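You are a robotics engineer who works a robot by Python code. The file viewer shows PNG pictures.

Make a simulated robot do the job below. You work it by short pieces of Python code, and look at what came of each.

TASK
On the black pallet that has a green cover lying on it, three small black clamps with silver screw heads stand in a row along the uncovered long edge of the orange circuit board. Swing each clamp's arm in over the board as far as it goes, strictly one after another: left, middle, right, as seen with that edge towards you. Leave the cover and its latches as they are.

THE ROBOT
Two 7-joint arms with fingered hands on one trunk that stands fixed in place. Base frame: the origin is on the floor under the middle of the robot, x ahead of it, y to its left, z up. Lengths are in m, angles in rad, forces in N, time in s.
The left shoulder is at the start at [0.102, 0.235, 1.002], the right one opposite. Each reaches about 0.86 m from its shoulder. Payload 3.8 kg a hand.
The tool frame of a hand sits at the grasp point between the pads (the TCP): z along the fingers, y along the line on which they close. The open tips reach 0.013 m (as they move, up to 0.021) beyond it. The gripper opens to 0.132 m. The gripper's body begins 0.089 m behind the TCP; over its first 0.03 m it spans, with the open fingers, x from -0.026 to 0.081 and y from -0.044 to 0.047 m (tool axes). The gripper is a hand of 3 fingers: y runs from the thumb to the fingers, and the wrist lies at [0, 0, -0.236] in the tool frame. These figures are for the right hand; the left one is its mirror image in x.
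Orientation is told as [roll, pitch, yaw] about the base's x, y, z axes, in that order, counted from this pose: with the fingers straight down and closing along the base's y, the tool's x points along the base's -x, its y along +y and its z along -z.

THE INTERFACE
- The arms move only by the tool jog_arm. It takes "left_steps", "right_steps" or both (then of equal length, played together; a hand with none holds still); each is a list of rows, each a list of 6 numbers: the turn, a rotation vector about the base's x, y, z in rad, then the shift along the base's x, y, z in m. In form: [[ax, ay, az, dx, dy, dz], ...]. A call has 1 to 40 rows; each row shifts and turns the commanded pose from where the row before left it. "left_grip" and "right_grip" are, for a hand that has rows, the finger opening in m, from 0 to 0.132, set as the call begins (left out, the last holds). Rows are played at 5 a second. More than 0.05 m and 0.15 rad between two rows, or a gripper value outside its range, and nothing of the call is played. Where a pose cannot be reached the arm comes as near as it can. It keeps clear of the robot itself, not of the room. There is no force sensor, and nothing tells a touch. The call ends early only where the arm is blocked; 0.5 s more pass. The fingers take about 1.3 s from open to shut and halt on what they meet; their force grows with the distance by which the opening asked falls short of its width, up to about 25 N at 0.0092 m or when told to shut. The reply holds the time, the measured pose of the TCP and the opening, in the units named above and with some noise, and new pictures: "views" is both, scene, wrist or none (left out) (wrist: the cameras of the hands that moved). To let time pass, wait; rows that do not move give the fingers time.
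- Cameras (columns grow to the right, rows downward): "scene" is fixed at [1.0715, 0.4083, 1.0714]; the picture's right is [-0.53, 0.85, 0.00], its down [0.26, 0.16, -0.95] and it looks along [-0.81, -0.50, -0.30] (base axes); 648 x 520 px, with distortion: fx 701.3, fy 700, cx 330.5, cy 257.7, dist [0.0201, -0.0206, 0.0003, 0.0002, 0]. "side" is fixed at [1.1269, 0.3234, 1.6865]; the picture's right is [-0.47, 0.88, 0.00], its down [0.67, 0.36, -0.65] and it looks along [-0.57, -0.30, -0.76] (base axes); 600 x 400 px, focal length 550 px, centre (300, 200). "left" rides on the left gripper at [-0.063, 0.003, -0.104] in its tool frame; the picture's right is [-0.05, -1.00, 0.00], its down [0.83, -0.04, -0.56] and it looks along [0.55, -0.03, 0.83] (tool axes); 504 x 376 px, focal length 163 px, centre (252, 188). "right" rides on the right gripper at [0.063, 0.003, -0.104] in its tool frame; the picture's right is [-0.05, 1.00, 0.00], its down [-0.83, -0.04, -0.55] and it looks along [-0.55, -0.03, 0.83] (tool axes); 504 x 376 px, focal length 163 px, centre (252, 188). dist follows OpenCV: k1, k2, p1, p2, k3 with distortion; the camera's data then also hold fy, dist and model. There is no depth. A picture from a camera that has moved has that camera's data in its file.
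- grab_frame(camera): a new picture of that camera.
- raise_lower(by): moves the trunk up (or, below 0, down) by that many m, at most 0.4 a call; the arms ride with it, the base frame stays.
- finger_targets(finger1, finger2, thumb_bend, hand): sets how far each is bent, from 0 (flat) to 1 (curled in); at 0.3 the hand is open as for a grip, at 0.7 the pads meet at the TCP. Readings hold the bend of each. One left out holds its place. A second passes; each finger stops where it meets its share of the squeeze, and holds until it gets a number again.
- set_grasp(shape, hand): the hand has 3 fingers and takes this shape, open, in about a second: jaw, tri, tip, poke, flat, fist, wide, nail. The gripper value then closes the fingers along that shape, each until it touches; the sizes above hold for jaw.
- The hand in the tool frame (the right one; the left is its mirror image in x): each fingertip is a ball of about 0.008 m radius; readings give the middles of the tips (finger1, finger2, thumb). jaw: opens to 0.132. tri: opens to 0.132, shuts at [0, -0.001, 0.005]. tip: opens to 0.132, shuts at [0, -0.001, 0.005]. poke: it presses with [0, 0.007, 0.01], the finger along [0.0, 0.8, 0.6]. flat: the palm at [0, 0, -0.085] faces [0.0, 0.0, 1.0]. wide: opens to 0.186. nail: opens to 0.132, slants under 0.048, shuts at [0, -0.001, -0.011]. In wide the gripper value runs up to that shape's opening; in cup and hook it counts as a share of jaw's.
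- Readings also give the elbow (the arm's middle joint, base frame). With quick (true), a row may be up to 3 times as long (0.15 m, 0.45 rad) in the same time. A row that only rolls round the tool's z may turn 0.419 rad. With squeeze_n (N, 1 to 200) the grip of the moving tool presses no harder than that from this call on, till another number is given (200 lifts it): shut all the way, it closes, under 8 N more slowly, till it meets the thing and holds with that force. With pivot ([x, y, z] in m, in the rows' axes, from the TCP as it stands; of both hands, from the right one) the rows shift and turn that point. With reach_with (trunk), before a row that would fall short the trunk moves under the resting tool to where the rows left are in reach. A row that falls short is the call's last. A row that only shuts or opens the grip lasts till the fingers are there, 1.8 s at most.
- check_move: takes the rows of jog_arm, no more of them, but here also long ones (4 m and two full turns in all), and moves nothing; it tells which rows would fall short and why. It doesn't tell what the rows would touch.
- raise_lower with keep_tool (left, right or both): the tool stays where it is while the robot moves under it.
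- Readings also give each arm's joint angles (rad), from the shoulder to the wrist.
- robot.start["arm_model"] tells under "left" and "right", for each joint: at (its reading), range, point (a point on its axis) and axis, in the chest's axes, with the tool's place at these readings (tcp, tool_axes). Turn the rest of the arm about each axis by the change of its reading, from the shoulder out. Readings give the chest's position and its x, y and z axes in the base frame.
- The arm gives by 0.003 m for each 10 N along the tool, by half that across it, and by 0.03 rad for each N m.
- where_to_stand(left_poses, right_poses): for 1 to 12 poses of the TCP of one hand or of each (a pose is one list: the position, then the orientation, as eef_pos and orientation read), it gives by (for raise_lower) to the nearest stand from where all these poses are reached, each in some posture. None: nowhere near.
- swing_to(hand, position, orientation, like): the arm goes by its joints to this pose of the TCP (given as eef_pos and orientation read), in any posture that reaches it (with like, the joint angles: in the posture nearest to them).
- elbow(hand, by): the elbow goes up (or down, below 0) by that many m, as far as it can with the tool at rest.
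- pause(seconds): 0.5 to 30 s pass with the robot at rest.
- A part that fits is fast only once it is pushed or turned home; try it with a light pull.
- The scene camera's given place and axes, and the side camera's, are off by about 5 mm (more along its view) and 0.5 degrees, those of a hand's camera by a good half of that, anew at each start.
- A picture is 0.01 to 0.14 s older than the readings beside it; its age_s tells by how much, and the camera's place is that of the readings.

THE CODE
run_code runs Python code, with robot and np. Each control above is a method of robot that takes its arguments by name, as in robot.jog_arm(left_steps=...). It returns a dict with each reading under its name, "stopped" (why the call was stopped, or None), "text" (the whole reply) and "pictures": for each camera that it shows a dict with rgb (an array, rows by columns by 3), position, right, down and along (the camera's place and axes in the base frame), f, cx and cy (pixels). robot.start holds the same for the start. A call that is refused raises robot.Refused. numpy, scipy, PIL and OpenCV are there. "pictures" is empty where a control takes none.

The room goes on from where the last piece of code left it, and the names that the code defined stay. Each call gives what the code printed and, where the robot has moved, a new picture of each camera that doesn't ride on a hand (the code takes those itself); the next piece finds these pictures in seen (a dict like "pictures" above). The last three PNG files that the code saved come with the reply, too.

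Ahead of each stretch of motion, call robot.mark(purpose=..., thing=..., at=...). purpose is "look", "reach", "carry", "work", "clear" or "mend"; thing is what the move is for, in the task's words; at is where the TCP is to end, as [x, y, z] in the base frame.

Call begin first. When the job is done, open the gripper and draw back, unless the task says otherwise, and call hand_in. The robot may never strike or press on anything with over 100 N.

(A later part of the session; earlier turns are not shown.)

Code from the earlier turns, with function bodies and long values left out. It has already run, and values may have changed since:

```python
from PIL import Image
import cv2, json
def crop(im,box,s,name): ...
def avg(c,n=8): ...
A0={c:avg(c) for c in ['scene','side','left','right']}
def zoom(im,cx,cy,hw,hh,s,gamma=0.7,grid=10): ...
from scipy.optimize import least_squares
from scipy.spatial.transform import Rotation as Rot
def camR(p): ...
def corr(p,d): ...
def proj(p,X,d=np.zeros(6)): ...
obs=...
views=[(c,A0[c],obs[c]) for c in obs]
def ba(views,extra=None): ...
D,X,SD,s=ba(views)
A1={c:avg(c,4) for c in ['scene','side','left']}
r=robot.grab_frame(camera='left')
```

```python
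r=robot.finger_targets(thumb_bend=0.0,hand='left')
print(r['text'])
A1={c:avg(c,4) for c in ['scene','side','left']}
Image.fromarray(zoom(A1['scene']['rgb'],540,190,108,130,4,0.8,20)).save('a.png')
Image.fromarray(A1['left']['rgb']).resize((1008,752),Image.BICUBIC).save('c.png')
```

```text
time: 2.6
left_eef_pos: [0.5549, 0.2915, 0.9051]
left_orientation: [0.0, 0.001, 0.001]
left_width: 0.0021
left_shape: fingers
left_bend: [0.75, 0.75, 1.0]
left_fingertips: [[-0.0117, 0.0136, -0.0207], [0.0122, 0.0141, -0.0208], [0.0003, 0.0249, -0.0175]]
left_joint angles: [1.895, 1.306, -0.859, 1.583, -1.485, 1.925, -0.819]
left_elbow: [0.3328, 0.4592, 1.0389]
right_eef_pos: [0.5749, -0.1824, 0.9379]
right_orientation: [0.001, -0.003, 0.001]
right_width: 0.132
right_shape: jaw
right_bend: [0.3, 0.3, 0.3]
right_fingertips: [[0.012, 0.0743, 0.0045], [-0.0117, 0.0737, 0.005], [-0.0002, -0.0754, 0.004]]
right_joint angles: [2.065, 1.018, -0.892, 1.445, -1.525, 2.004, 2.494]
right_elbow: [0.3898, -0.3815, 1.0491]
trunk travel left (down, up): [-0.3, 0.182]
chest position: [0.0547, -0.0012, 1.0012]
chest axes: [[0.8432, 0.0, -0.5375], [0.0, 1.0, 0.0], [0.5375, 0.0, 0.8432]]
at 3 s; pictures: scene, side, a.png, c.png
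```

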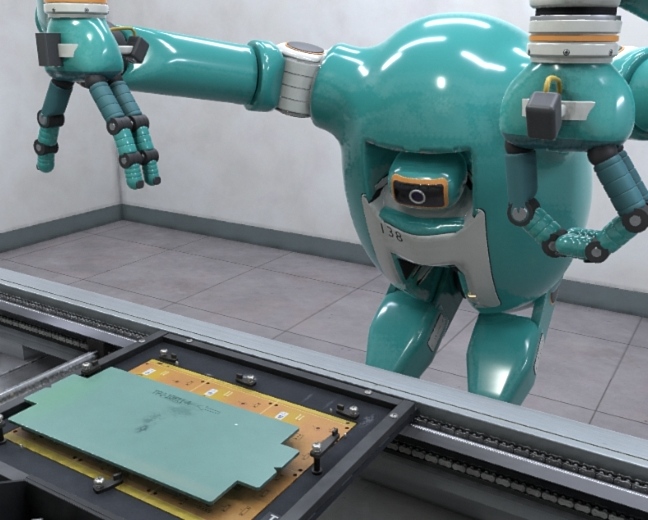

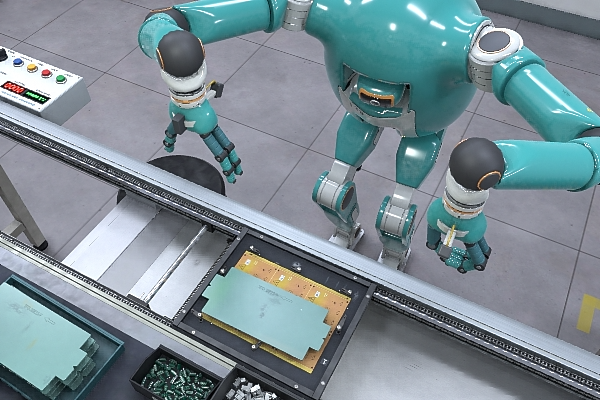

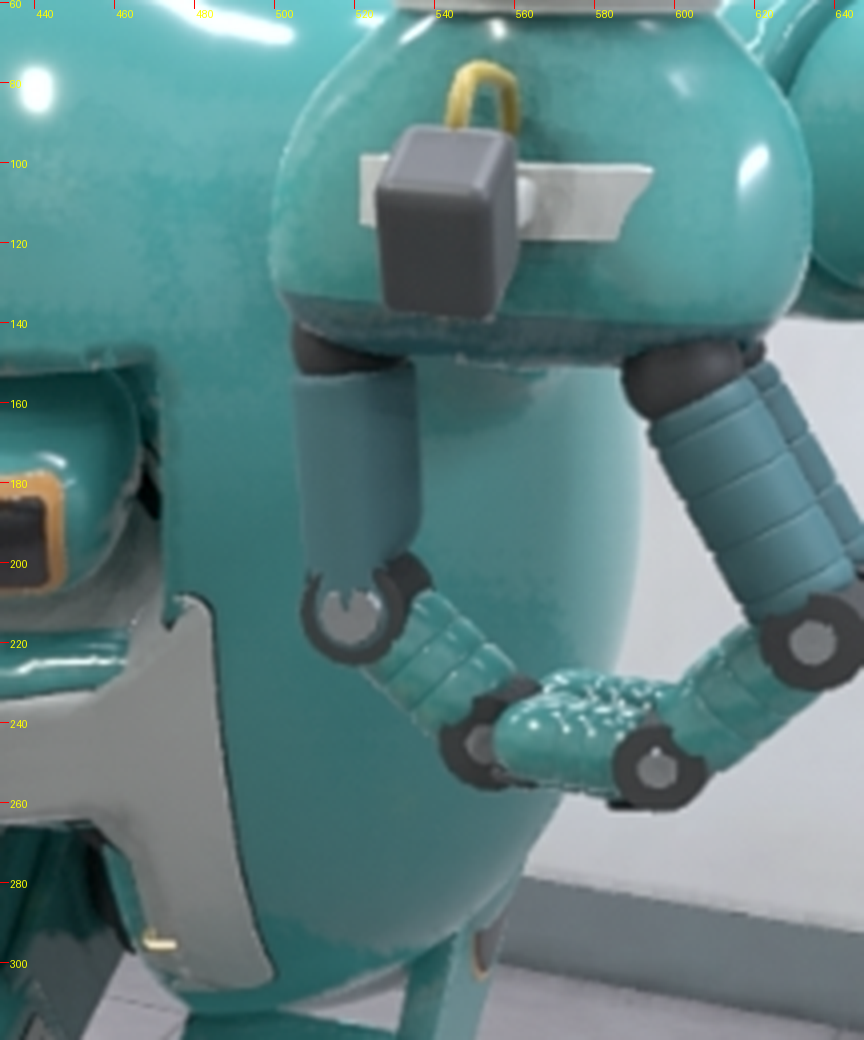

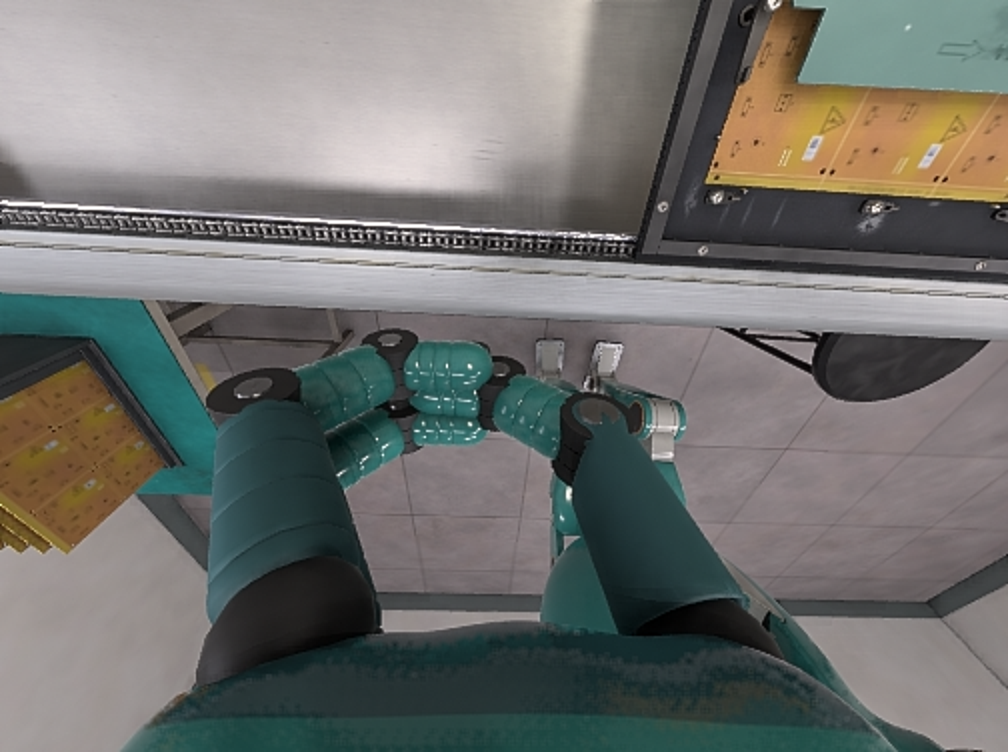

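```python
im=A0['scene']['rgb']
Image.fromarray(np.hstack([zoom(im,100,130,80,70,6,0.8,20),zoom(im,480,200,50,70,6,0.8,20)])).save('a.png')
def Rtool(o):
    return Rot.from_euler('xyz',o).as_matrix()@np.diag([-1,1,-1.])
S=robot.start
for h in ['left','right']:
    R=Rtool(S[h+'_orientation'])
    for t in S[h+'_fingertips']:
        w=np.array(S[h+'_eef_pos'])+R@np.array(t)
        print(h,w,proj(A0['scene'],w,D['scene']),proj(A0['side'],w,D['side']),proj(A0[h],w,D[h]))
Image.fromarray(np.hstack([zoom(A0['left']['rgb'],355,200,45,45,8,0.8,10),zoom(A0['left']['rgb'],145,185,45,45,8,0.8,10)])).save('b.png')
im=A0['side']['rgb']
Image.fromarray(np.hstack([zoom(im,205,155,45,40,8,0.8,10),zoom(im,445,255,55,40,8,0.8,10)])).save('c.png')
```

```text
left [0.5664 0.3663 0.8999] [654.7196 297.5163] [482.777  285.0836] [152.9562 158.4805]
left [0.5431 0.3655 0.8998] [658.1378 287.5264] [486.2343 274.2471] [161.8967 184.6085]
left [0.5554 0.2164 0.901 ] [454.423  256.9363] [399.8518 244.7122] [344.6188 180.58  ]
right [ 0.5627 -0.1082  0.9334] [150.6677 176.8692] [237.4007 170.1901] [357.3875 152.1425]
right [ 0.5864 -0.1088  0.933 ] [132.7315 181.1512] [230.2623 178.5668] [346.9202 181.1591]
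right [ 0.5751 -0.2579  0.9338] [ 42.7962 164.1213] [168.191  147.4433] [151.2812 177.8983]
at 3 s; pictures: a.png, b.png, c.png
```

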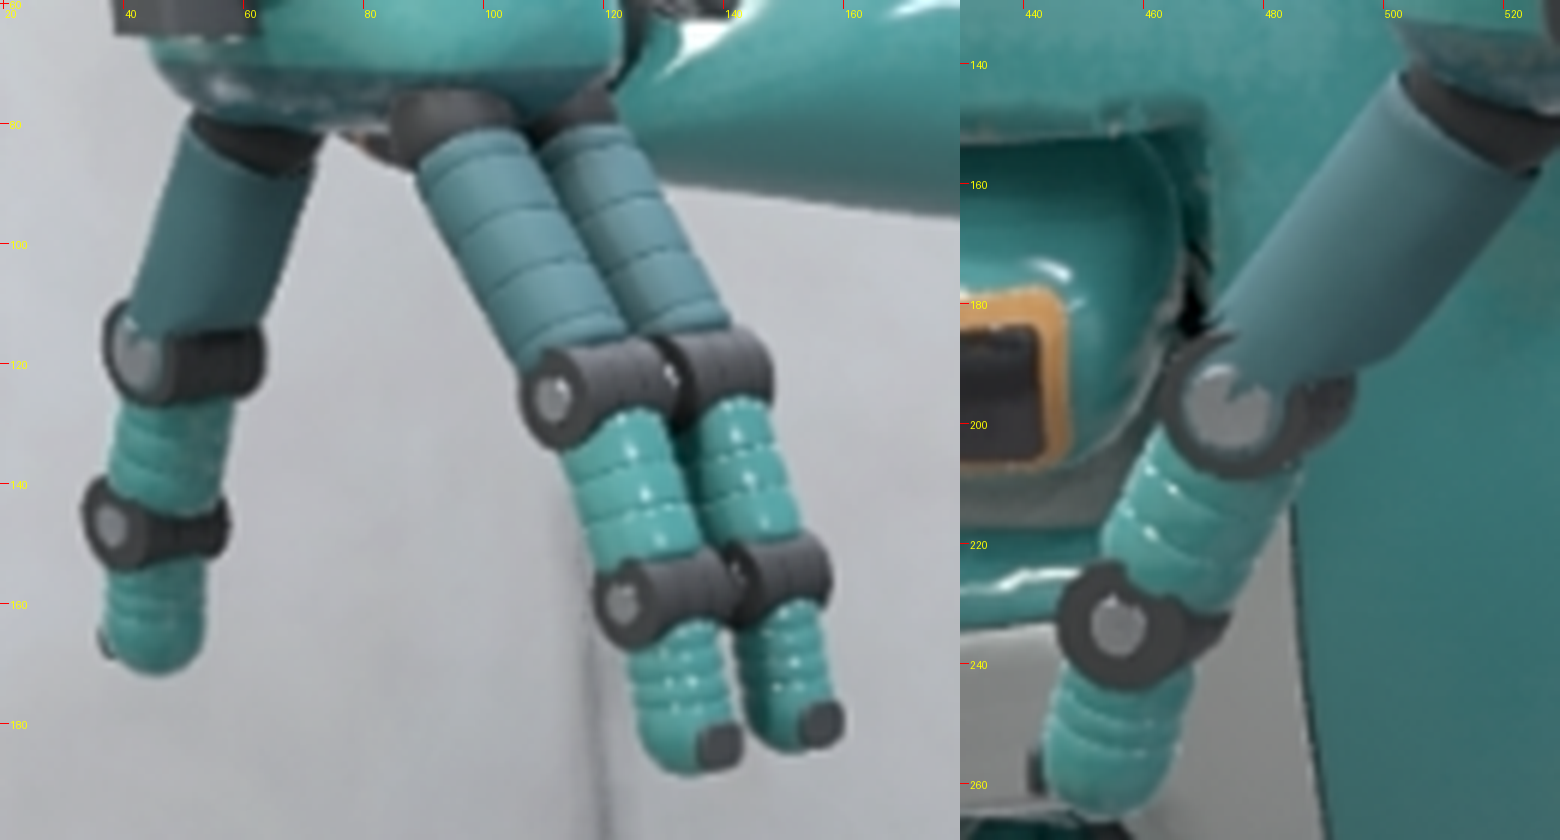

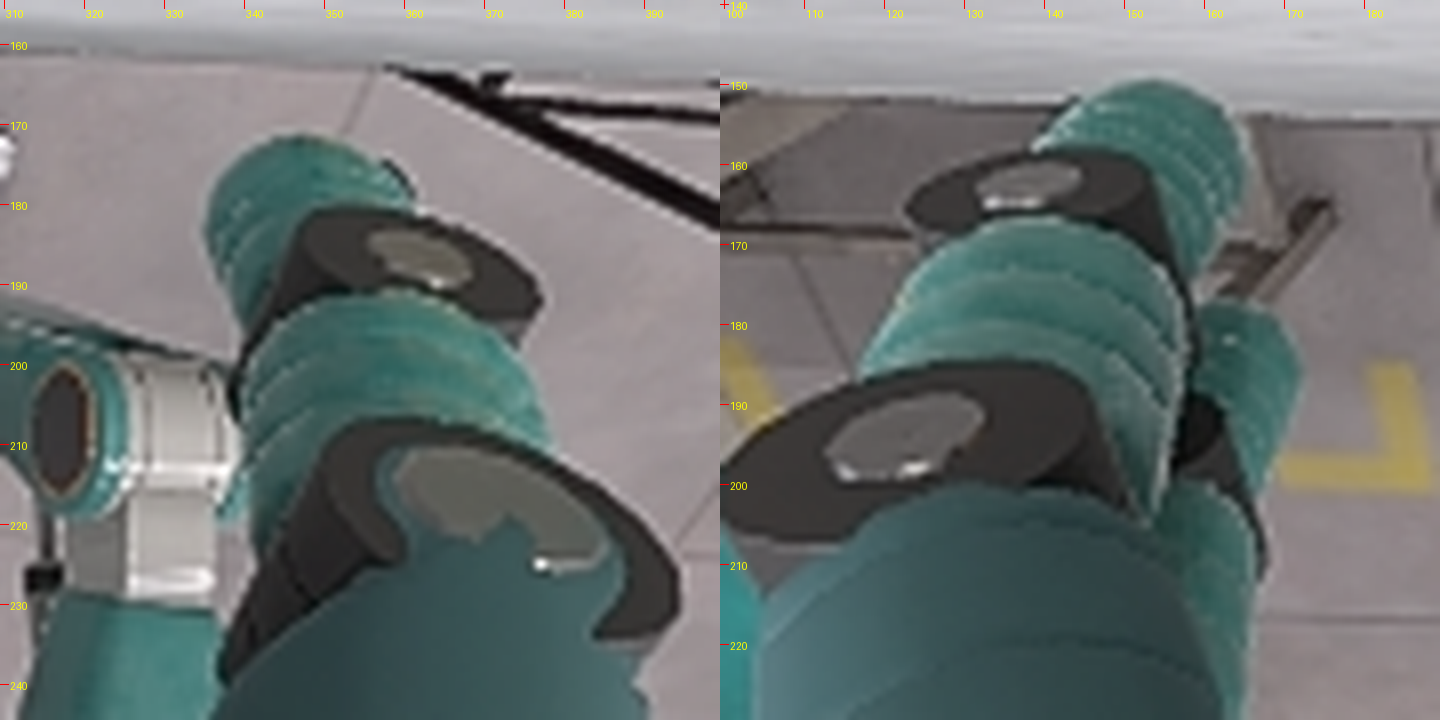

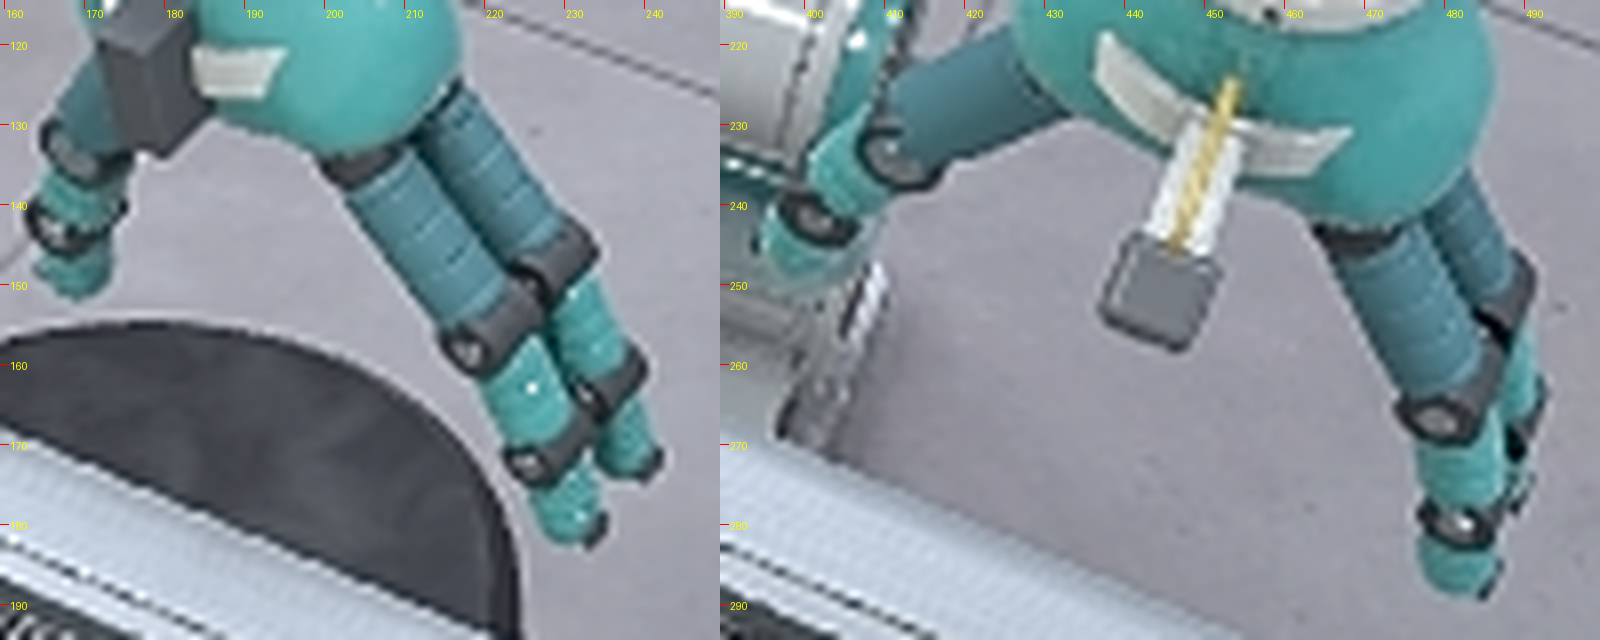

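```python
robot.mark(purpose="mend",thing="left hand's thumb, caught between its fingers",at=[0.555,0.2915,0.905])
r=robot.set_grasp(shape='jaw',hand='left')
print(r['text'])
```

```text
time: 3.5
left_eef_pos: [0.5549, 0.2915, 0.9051]
left_orientation: [0.0, 0.001, 0.001]
left_width: 0.129
left_shape: jaw
left_bend: [0.33, 0.33, 0.3]
left_fingertips: [[-0.0116, 0.0687, 0.0054], [0.0117, 0.0692, 0.0056], [-0.0001, -0.07, 0.0071]]
left_joint angles: [1.895, 1.306, -0.859, 1.583, -1.485, 1.925, -0.819]
left_elbow: [0.3328, 0.4592, 1.0389]
right_eef_pos: [0.5748, -0.1824, 0.9379]
right_orientation: [0.001, -0.003, 0.001]
right_width: 0.132
right_shape: jaw
right_bend: [0.3, 0.3, 0.3]
right_fingertips: [[0.012, 0.0743, 0.0045], [-0.0117, 0.0737, 0.005], [-0.0002, -0.0754, 0.004]]
right_joint angles: [2.065, 1.018, -0.892, 1.445, -1.525, 2.004, 2.494]
right_elbow: [0.3898, -0.3815, 1.0491]
trunk travel left (down, up): [-0.3, 0.182]
chest position: [0.0547, -0.0012, 1.0012]
chest axes: [[0.8433, 0.0, -0.5375], [0.0, 1.0, 0.0], [0.5375, 0.0, 0.8433]]
at 4 s; pictures: scene, side
```

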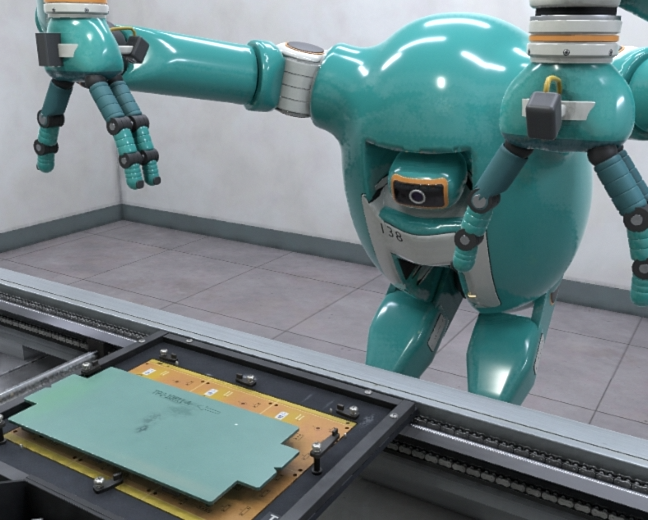

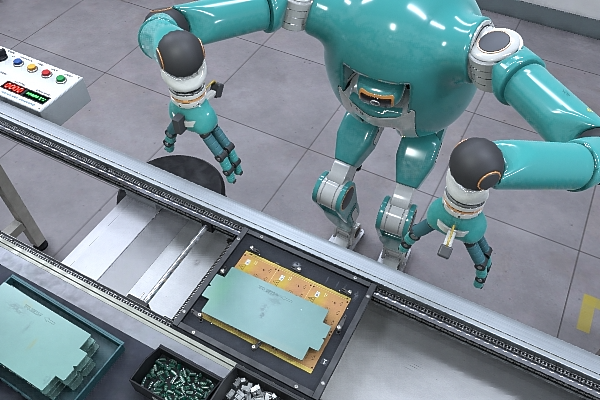

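```python
TH=np.array([-0.0002,-0.0752,0.0041])
def thumb(r,use_reading=False):
    t=np.array(r['left_fingertips'][2]) if use_reading else TH
    return np.array(r['left_eef_pos'])+Rtool(r['left_orientation'])@t
cmd={'p':np.array([0.5549,0.2915,0.9051]),'R':Rtool([0,0,0])}
def cthumb(): return cmd['p']+cmd['R']@TH
def mkrows(pts,Rs=None):
    p,R=cmd['p'].copy(),cmd['R'].copy(); rows=[]
    for i,q in enumerate(pts):
        Rn=R if Rs is None else Rs[i]
        pn=np.array(q)-Rn@TH
        rows.append([float(v) for v in np.r_[Rot.from_matrix(Rn@R.T).as_rotvec(),pn-p]]); p,R=pn,Rn
    return rows,p,R
LOG=[]
def go(pts,Rs=None,**kw):
    rows,p,R=mkrows(pts,Rs)
    r=robot.jog_arm(left_steps=rows,**kw)
    cmd['p'],cmd['R']=p,R; LOG.append(r)
    print('stopped',r['stopped'],'t',r['time'],'cmd thumb',cthumb(),'meas',thumb(r),'tip',r['left_fingertips'][2],'ori',r['left_orientation'],'q',r['left_joint angles'])
    return r
def ease(n): 
    u=np.arange(1,n+1)/n; return u*u*(3-2*u)
def slerp(R0,R1,ss):
    v=Rot.from_matrix(R1@R0.T).as_rotvec(); return [Rot.from_rotvec(v*s).as_matrix()@R0 for s in ss]
RW=Rtool([0.22,0,0])
a=cthumb(); b=np.array([0.592,0.140,0.795]); ss=ease(8)
pts=[a+(b-a)*np.array([1-(1-s)**1.4,1-(1-s)**1.4,s]) for s in ss]; Rs=slerp(cmd['R'],RW,ss)
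more=[[0.592,0.140,0.772],[0.62,0.146,0.772],[0.592,0.03,0.785],[0.592,0.03,0.772],[0.62,0.036,0.772],[0.592,-0.052,0.785],[0.592,-0.052,0.772],[0.62,-0.058,0.772]]
rows,_,_=mkrows(pts+more,Rs+[RW]*len(more))
print(robot.check_move(left_steps=rows)['text'])
```

```text
every row is in reach
left fingertips at the last pose, as now bent (base frame): [[0.633, 0.083, 0.802], [0.609, 0.084, 0.803], [0.621, -0.052, 0.771]]
at 4 s; pictures: scene, side
```

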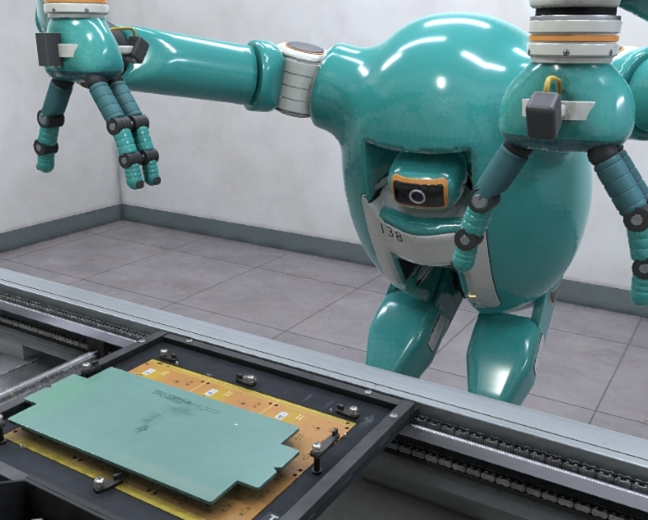

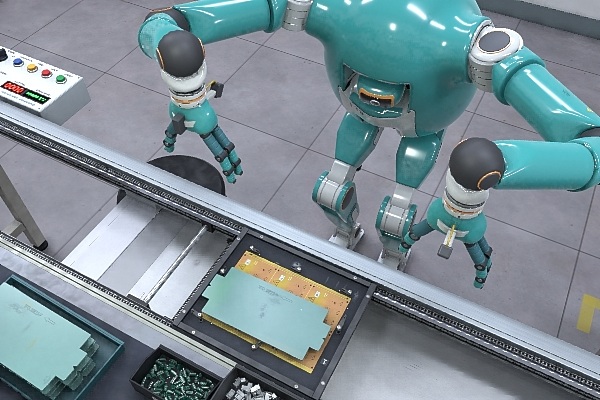

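```python
robot.mark(purpose="reach",thing="left clamp's arm",at=[float(v) for v in b-RW@TH])
r=go(pts,Rs)
print(r['text'])
A2={c:avg(c,6) for c in ['scene','side','left','right']}; r2=r
Image.fromarray(A2['left']['rgb']).resize((1512,1128),Image.BICUBIC).save('c.png')
Image.fromarray(zoom(A2['scene']['rgb'],345,385,60,50,9,0.8,10)).save('a.png')
```

```text
stopped None t 5.5 cmd thumb [0.592 0.14  0.795] meas [0.5937 0.1388 0.7938] tip [0.0004, -0.0762, 0.0039] ori [0.218, -0.001, 0.003] q [2.021, 1.018, -1.243, 1.484, -1.644, 1.799, -0.661]
time: 5.5
left_eef_pos: [0.5933, 0.2113, 0.8141]
left_orientation: [0.218, -0.001, 0.003]
left_width: 0.1315
left_shape: jaw
left_bend: [0.3, 0.3, 0.27]
left_fingertips: [[-0.0114, 0.0734, 0.005], [0.0121, 0.0741, 0.0048], [0.0004, -0.0762, 0.0039]]
left_joint angles: [2.021, 1.018, -1.243, 1.484, -1.644, 1.799, -0.661]
left_elbow: [0.3868, 0.3798, 1.0284]
right_eef_pos: [0.5749, -0.1826, 0.9379]
right_orientation: [0.001, -0.003, 0.001]
right_width: 0.132
right_shape: jaw
right_bend: [0.3, 0.3, 0.3]
right_fingertips: [[0.012, 0.0743, 0.0045], [-0.0117, 0.0737, 0.005], [-0.0002, -0.0754, 0.004]]
right_joint angles: [2.053, 1.012, -0.878, 1.447, -1.534, 2.011, 2.494]
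right_elbow: [0.3877, -0.378, 1.047]
left joints allow a turn about the tool's z of: [2.269, -3.665]
trunk travel left (down, up): [-0.3, 0.182]
chest position: [0.0547, -0.0012, 1.0028]
chest axes: [[0.8438, 0.0, -0.5366], [0.0, 1.0, 0.0001], [0.5366, -0.0001, 0.8438]]
at 6 s; pictures: scene, side, c.png, a.png
```

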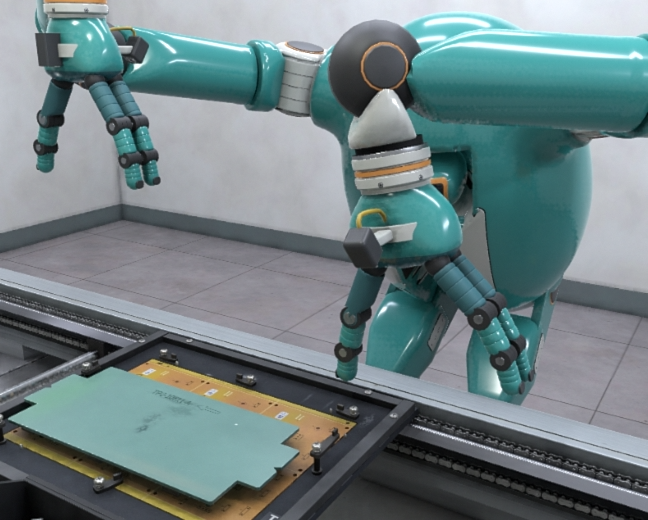

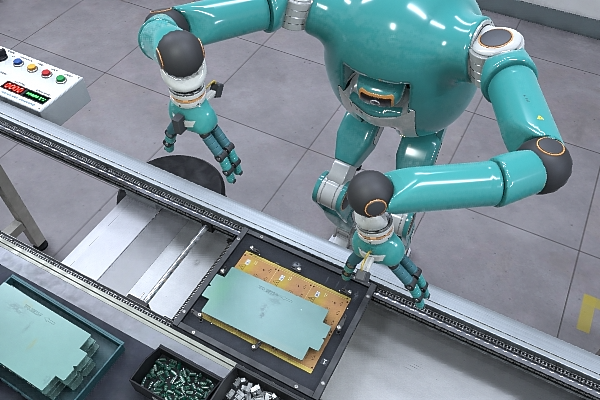

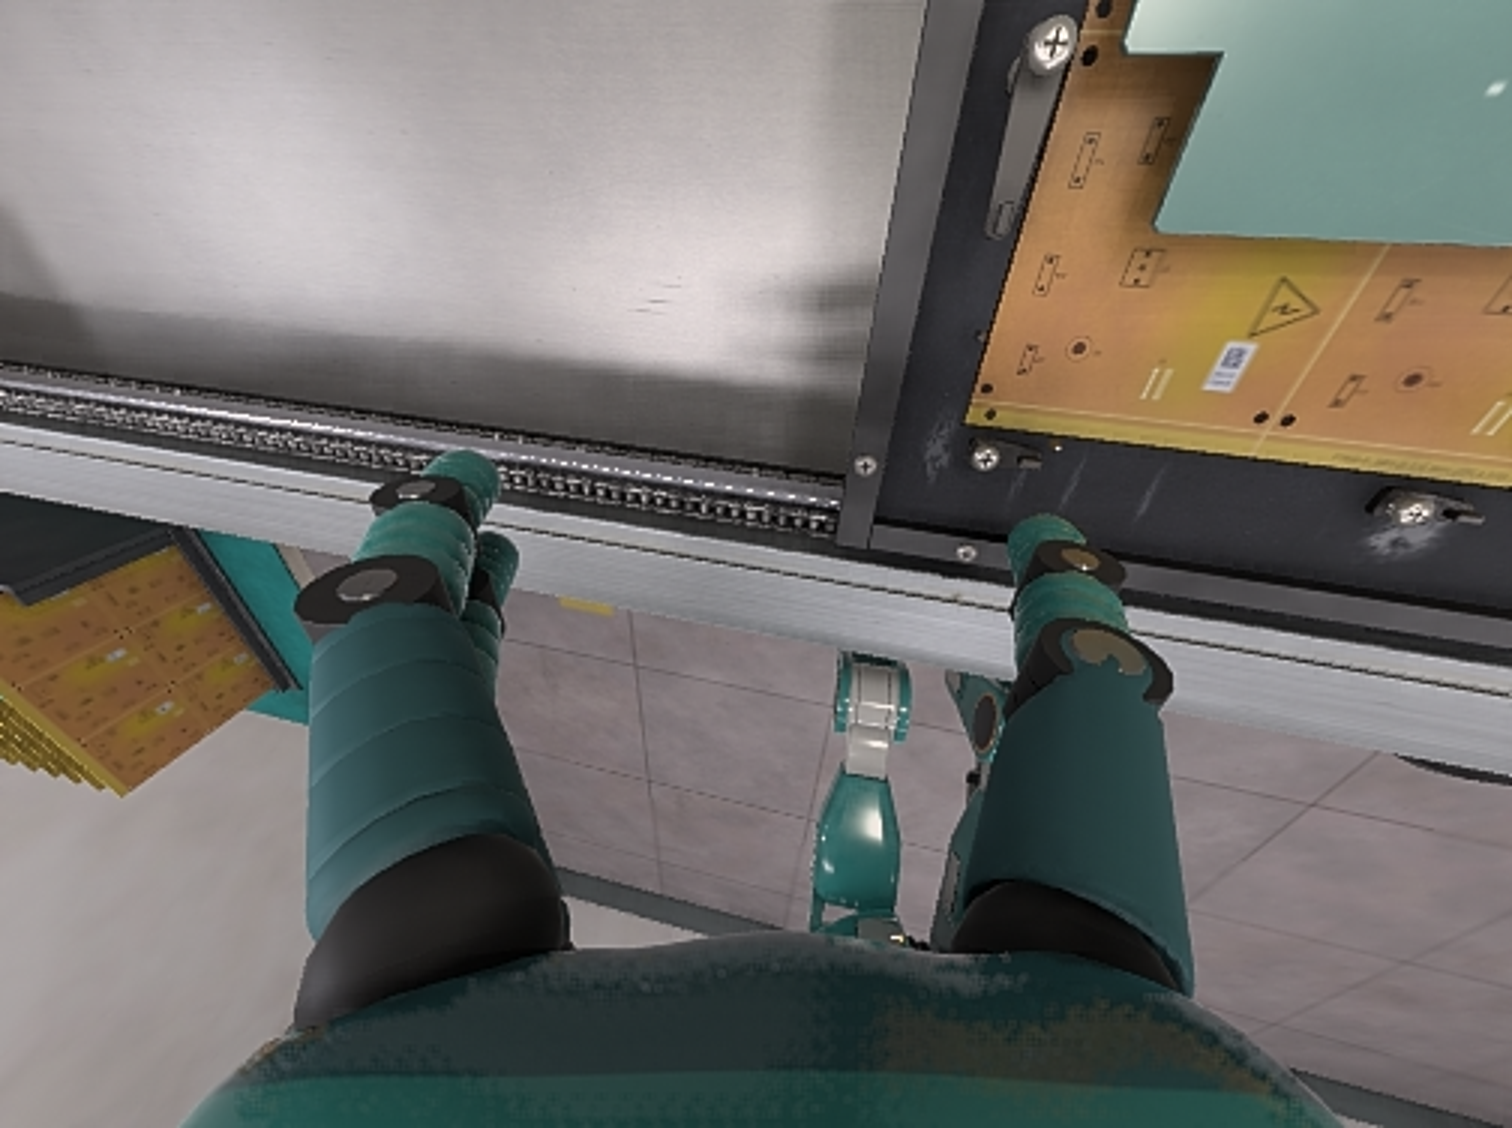

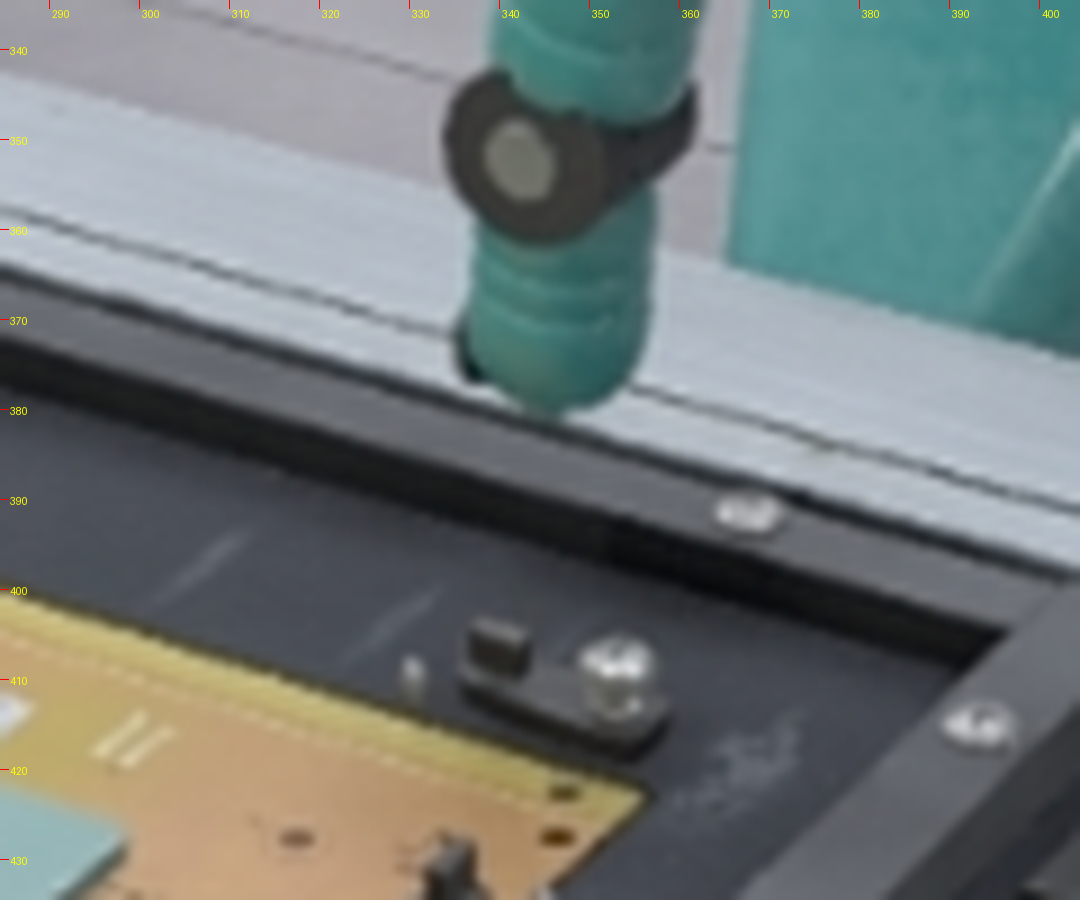

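```python
print({k:v for k,v in A2['left'].items() if k!='rgb'})
for n in X:
    uv=proj(A2['left'],X[n],D['left'])
    if 0<uv[0]<504 and 0<uv[1]<376: print(n,uv)
Image.fromarray(zoom(A2['left']['rgb'],335,160,55,45,13,0.6,10)).save('a.png')
Image.fromarray(zoom(A2['left']['rgb'],450,150,54,45,13,0.6,10)).save('b.png')
Image.fromarray(np.hstack([zoom(A2['side']['rgb'],350,275,30,30,12,0.7,10),zoom(A2['right']['rgb'],470,130,30,30,12,0.7,10)])).save('c.png')
tw=thumb(r2,True); print(tw,[proj(A2[c],tw,D[c]) for c in ['scene','side','left','right']])
```

```text
{'position': array([0.6565, 0.1924, 0.9195]), 'right': array([ 0.0559, -0.9745, -0.2173]), 'down': array([-0.8301, -0.1663,  0.5323]), 'along': array([-0.5548,  0.1507, -0.8182]), 'f': 163.2, 'cx': 252.0, 'cy': 188.0, 'age_s': 0.044}
L1 [329.5287 136.9474]
L2 [328.0838 128.5885]
LMa [419.2344 138.4846]
LMb [428.0371 139.2679]
Lf [321.1969 183.4876]
Ls [288.1348 154.1739]
cL [320.1627 140.4956]
cov [383.3922  77.0571]
dL [358.8285 115.1998]
dM [469.6696 125.7442]
lat [350.4264  16.9952]
pL [351.6878 148.2902]
sL [327.9147 152.2025]
sM [469.823  170.5218]
tL [342.8168 153.6242]
tM [488.8477 172.586 ]
w [496.4801  29.631 ]
[0.5931 0.1377 0.7938] [array([344.9693, 371.7066]), array([345.5307, 275.9423]), array([347.9923, 179.8241]), array([471.5877, 127.292 ])]
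at 6 s; pictures: a.png, b.png, c.png
```

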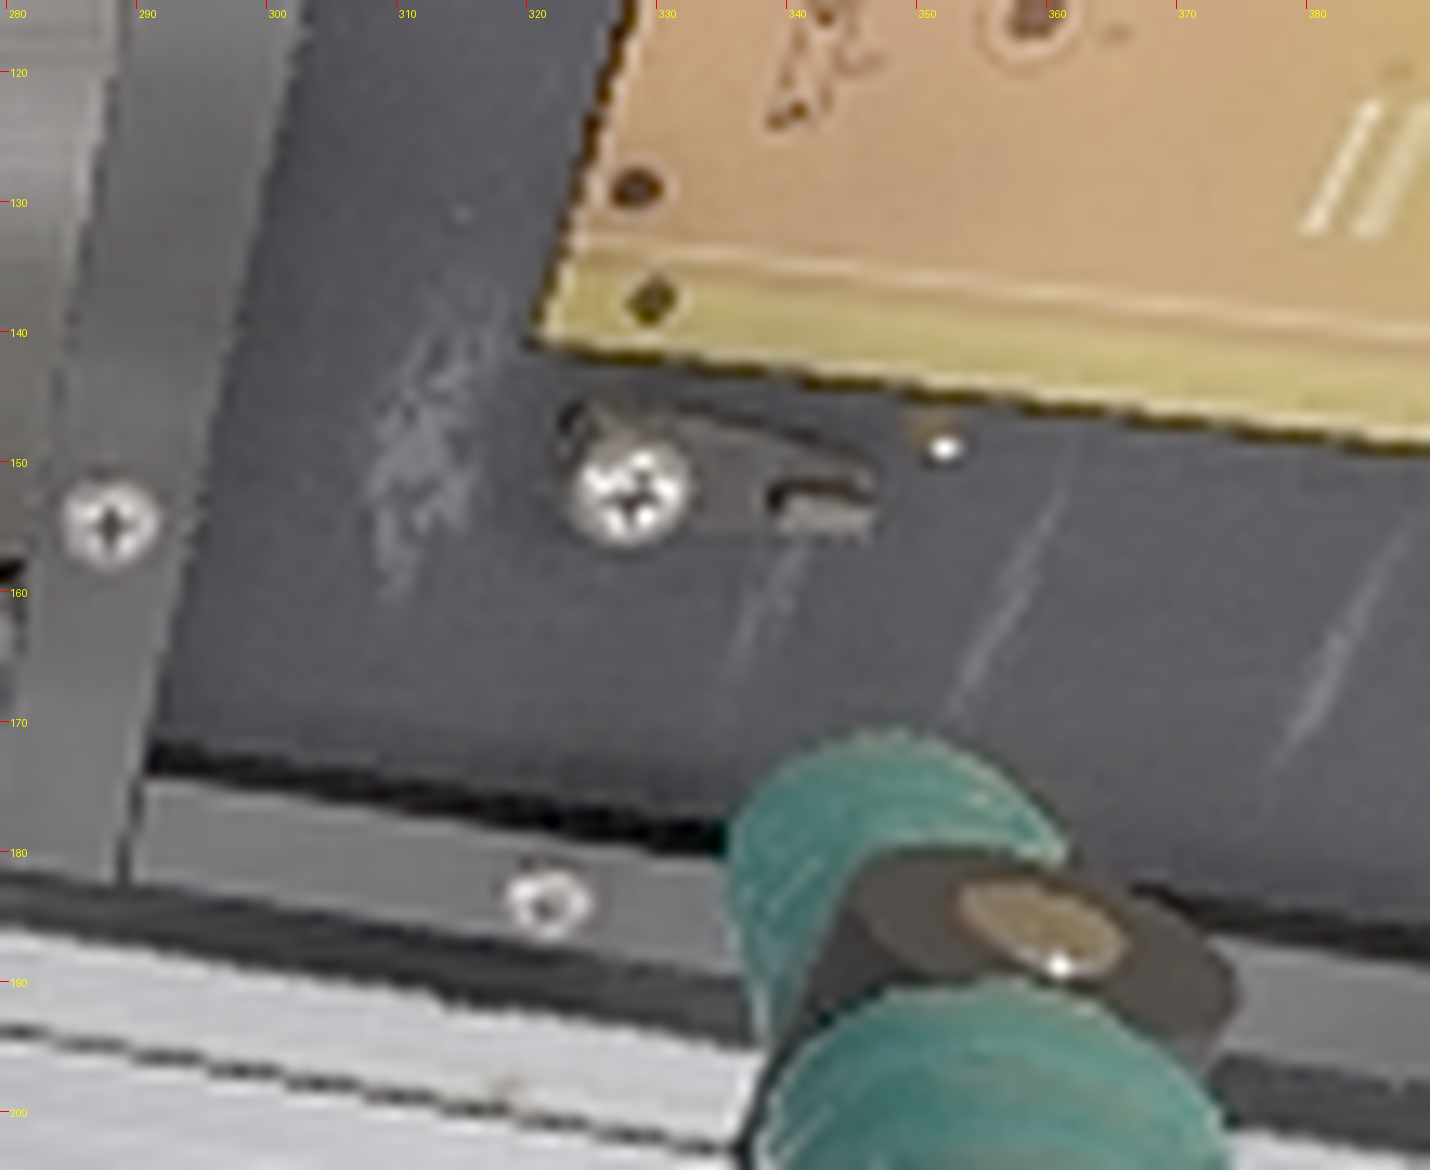

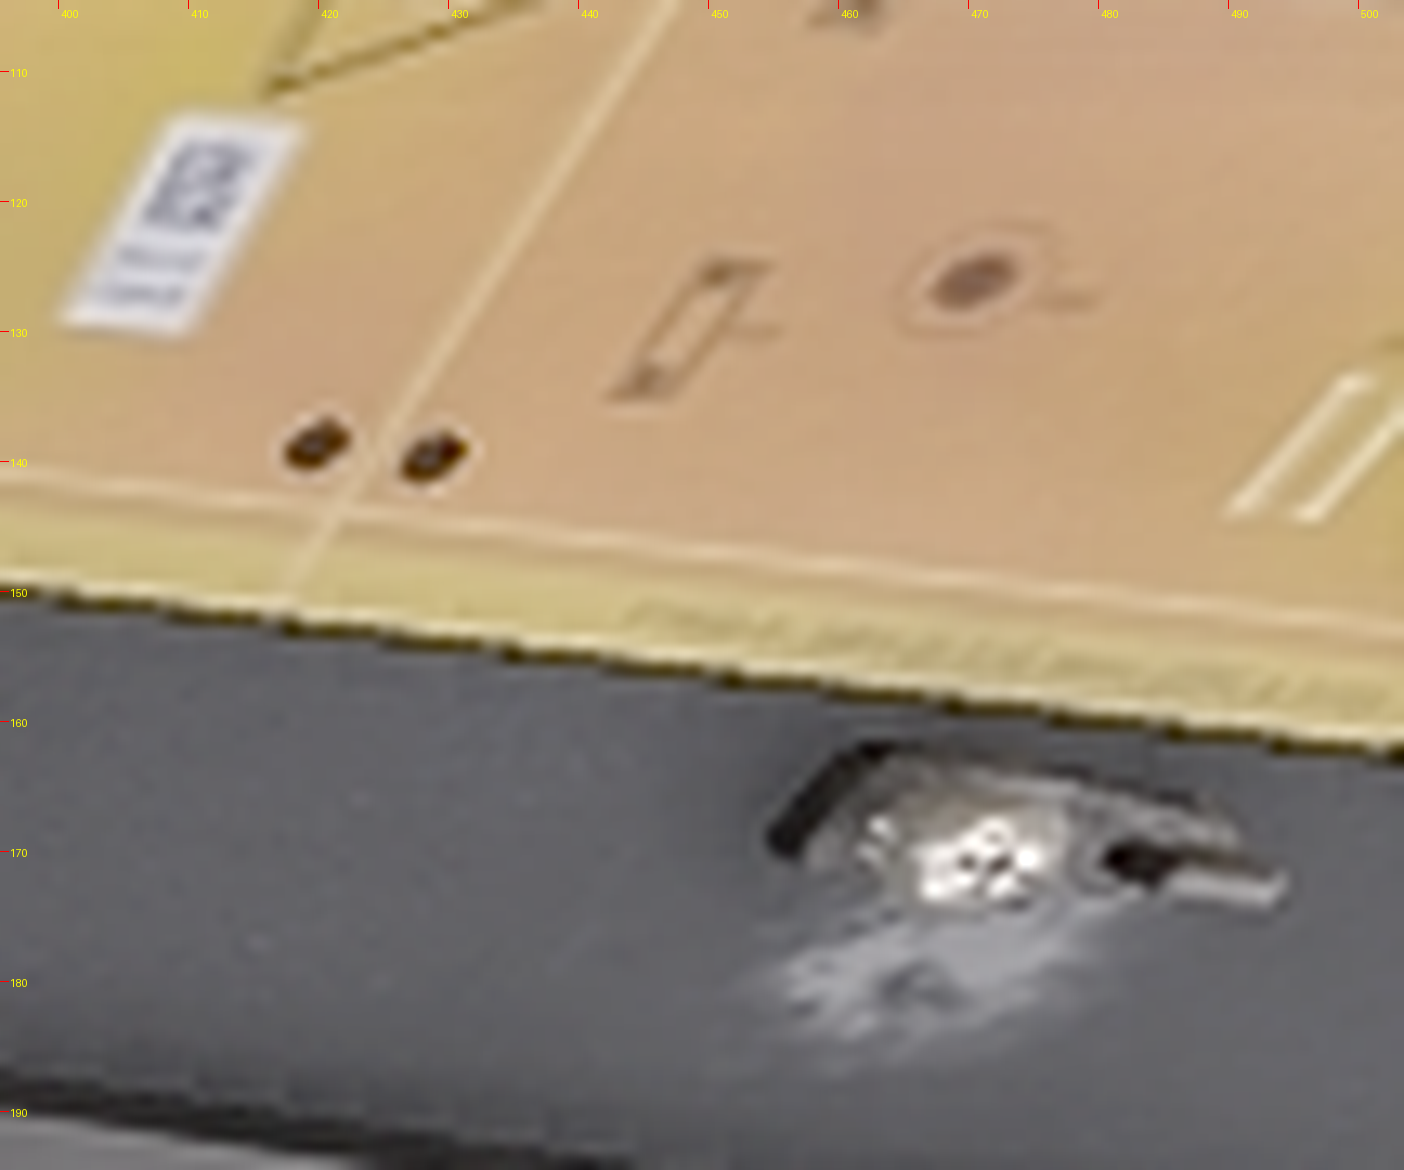

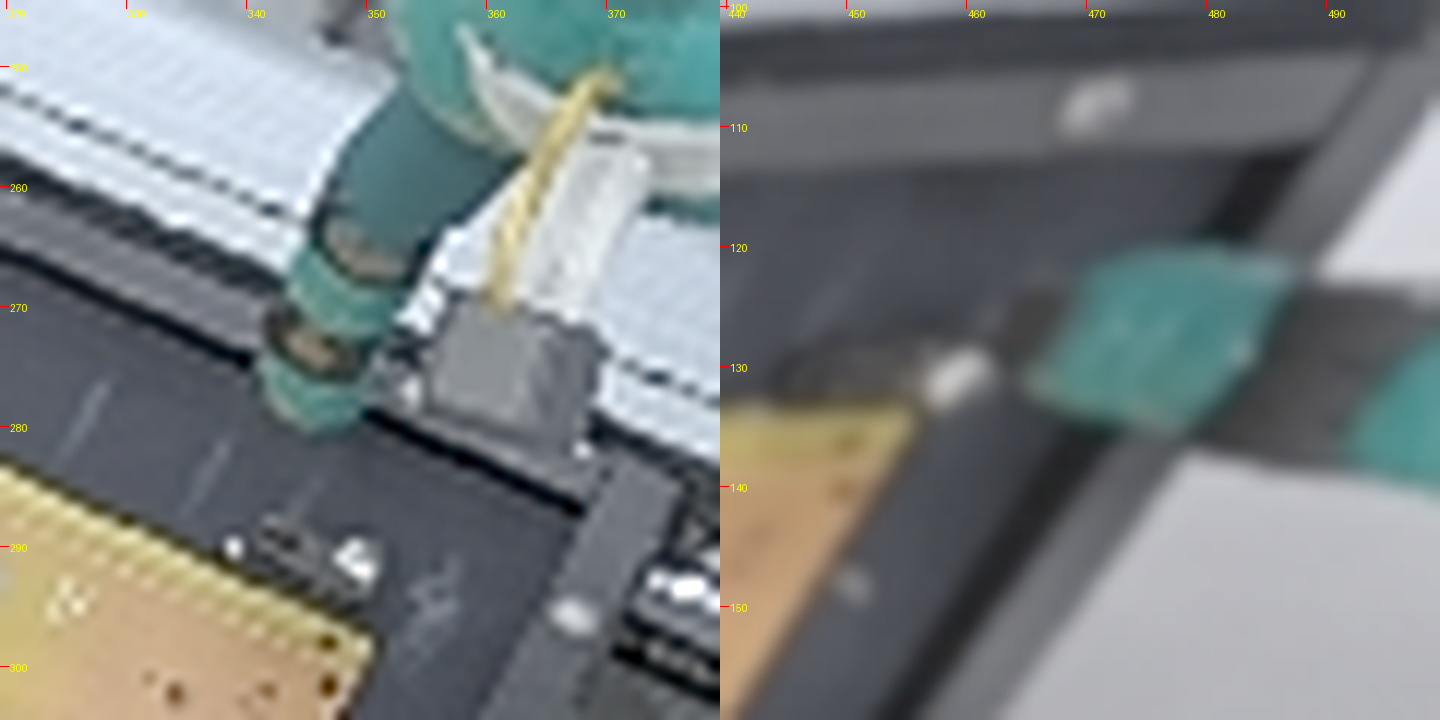

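```python
o2=dict(L1=(329.6,137.5),L2=(328.4,128.9),LMa=(419.9,138.6),LMb=(428.9,139.6),Lf=(321.6,184.0),Ls=(288.0,154.8),cL=(320.5,140.9),dL=(358.9,115.6),dM=(470.4,126.0),pL=(352.1,148.7),sL=(328.0,152.6),sM=(470.8,170.8),tL=(342.9,154.2),tM=(489.8,172.7),w=(497.9,29.2),lat=(351.0,14.5))
del o2['lat']
views2=views+[('left',A2['left'],o2)]
D,X,SD,s=ba(views2); print(s.cost,len(s.fun))
for c in D: print(c,D[c])
for n in ['cL','cR','sL','sM','sR','tL','tM','tR','pL','pR','Lf']: print(n,X[n],SD[n])
def ray(p,uv,d):
    t,R=corr(p,d); uv=np.atleast_2d(uv).astype(float)+0.5
    K=np.array([[p['f'],0,p['cx']],[0,p.get('fy',p['f']),p['cy']],[0,0,1]])
    dist=np.array(p['dist']) if p.get('dist') is not None else np.zeros(5)
    xy=cv2.undistortPoints(uv.reshape(-1,1,2),K,dist).reshape(-1,2)
    v=np.c_[xy,np.ones(len(xy))]@R.T; return t,v/np.linalg.norm(v,axis=1)[:,None]
def onz(p,uv,d,z):
    t,v=ray(p,uv,d); return (t+v*((z-t[2])/v[:,2])[:,None]).squeeze()
cont={'left':[(335.4,180.5),(338,174.5),(342,171.8),(348.5,170.4),(354.5,172.3),(359,176.2)],
'scene':[(336.6,370),(339.6,377.3),(345.5,380.2),(351,378.7),(355.3,374),(356.7,369)],
'side':[(341.2,276.5),(343,279.4),(346,280.6),(349,279.5),(350.4,277)]}
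def f(x):
    r=[]
    for c in cont:
        t,v=ray(A2[c],cont[c],D[c]); r+=list(np.linalg.norm(np.cross(x[:3]-t,v),axis=1)-x[3])
    return np.array(r)*1000
s=least_squares(f,np.r_[tw,0.009]); print(s.x,s.x[:3]-tw,s.fun)
print('tab L top',onz(A2['left'],[(339.2,154),(346.7,154.5),(343,152.8),(343,155.6)],D['left'],X['tL'][2]))
print('tab M top',onz(A2['left'],[(485.3,172.2),(494.2,173)],D['left'],X['tM'][2]))
print('screw L',onz(A2['left'],[(323.5,152),(332.6,152.3)],D['left'],X['sL'][2]-0.001))
print('rail inner top edge',onz(A2['left'],[(291,174.2),(334,180)],D['left'],X['Lf'][2]-0.001))
for z in [0.763,0.764,0.765]:
    print(z,onz(A2['left'],[(333,146.3),(345.5,150.3),(346.8,151.5)],D['left'],z),onz(A0['scene'],[(336,409.0),(352.5,415.8),(358.6,413)],D['scene'],z))
```

```text
17.18576336012956 248
scene [ 0.002  -0.0006  0.0027 -0.0016  0.0099 -0.0017]
side [-0.0005  0.0013  0.005  -0.0036  0.0003 -0.001 ]
left [-0.0008  0.0006 -0.0011 -0.0005  0.0036  0.0011]
right [-0.0017  0.0003  0.0052 -0.0005 -0.0015  0.0008]
cL [0.6124 0.1602 0.7612] [0.0015 0.0014 0.0013]
cR [ 0.6127 -0.0751  0.7612] [0.0016 0.0017 0.0014]
sL [0.6052 0.1527 0.7696] [0.0015 0.0014 0.0014]
sM [0.6051 0.0432 0.7692] [0.0015 0.0015 0.0014]
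sR [ 0.605  -0.0656  0.769 ] [0.0016 0.0017 0.0015]
tL [0.6055 0.14   0.7693] [0.0015 0.0014 0.0014]
tM [0.6055 0.0307 0.7693] [0.0015 0.0015 0.0014]
tR [ 0.605  -0.0519  0.7688] [0.0019 0.002  0.0017]
pL [0.6099 0.133  0.7649] [0.0015 0.0014 0.0014]
pR [ 0.6101 -0.0438  0.7645] [0.0015 0.0016 0.0015]
Lf [0.572  0.1489 0.7688] [0.0016 0.0014 0.0014]
[0.5932 0.1386 0.7961 0.0087] [0.0001 0.0008 0.0022] [-0.0785  0.0436 -0.1101 -0.1083 -0.387  -0.2292 -0.471  -0.2696  0.0318 -0.179  -0.0996  0.4488  0.7708  0.4549  0.4434  0.1228 -0.3838]
tab L top [[0.6051 0.1431 0.7693]
 [0.6055 0.137  0.7693]
 [0.6066 0.1404 0.7693]
 [0.6041 0.1395 0.7693]]
tab M top [[0.6056 0.0337 0.7693]
 [0.6058 0.028  0.7693]]
screw L [[0.6049 0.1564 0.7686]
 [0.6057 0.1487 0.7686]]
rail inner top edge [[0.5773 0.1803 0.7678]
 [0.5781 0.1385 0.7678]]
0.763 [[0.6094 0.1485 0.763 ]
 [0.6071 0.137  0.763 ]
 [0.6062 0.1355 0.763 ]] [[0.6049 0.1356 0.763 ]
 [0.6073 0.1533 0.763 ]
 [0.6005 0.1554 0.763 ]]
0.764 [[0.6097 0.1488 0.764 ]
 [0.6075 0.1373 0.764 ]
 [0.6065 0.1359 0.764 ]] [[0.6064 0.1365 0.764 ]
 [0.6087 0.1541 0.764 ]
 [0.602  0.1563 0.764 ]]
0.765 [[0.61   0.1491 0.765 ]
 [0.6078 0.1377 0.765 ]
 [0.6068 0.1363 0.765 ]] [[0.6079 0.1374 0.765 ]
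 [0.6102 0.1549 0.765 ]
 [0.6035 0.1571 0.765 ]]
at 6 s; pictures: none, as the robot has not moved
```

```python
OFF=np.array([0.0012,-0.0014,0.0011])
a=cthumb(); b=np.array([0.5930,0.1405,0.7730])-OFF
robot.mark(purpose="reach",thing="left clamp's arm",at=[float(v) for v in b-RW@TH])
r=go([a+(b-a)*s for s in ease(4)])
def look(c0,name='a.png',n=5):
    A={c:avg(c,n) for c in ['scene','left']}
    u=proj(A['scene'],c0,D['scene']); v=proj(A['left'],c0,D['left'])
    Image.fromarray(np.hstack([zoom(A['scene']['rgb'],u[0]-4,u[1]-3,30,28,13,0.65,10),zoom(A['left']['rgb'],v[0]+4,v[1]-2,30,28,13,0.55,10)])).save(name)
    print('cam',A['left']['position'])
    return A
A3=look(X['sL'])
print([proj(A3[c],cthumb()+OFF,D[c]) for c in A3])
```

```text
stopped None t 6.6 cmd thumb [0.5918 0.1419 0.7719] meas [0.5926 0.1428 0.7736] tip [0.0004, -0.0762, 0.0039] ori [0.216, -0.003, 0.003] q [1.983, 1.018, -1.253, 1.489, -1.669, 1.759, -0.66]
cam [0.656  0.196  0.8973]
[array([347.9139, 394.3788]), array([349.1435, 180.4267])]
at 7 s; pictures: scene, side, a.png
```

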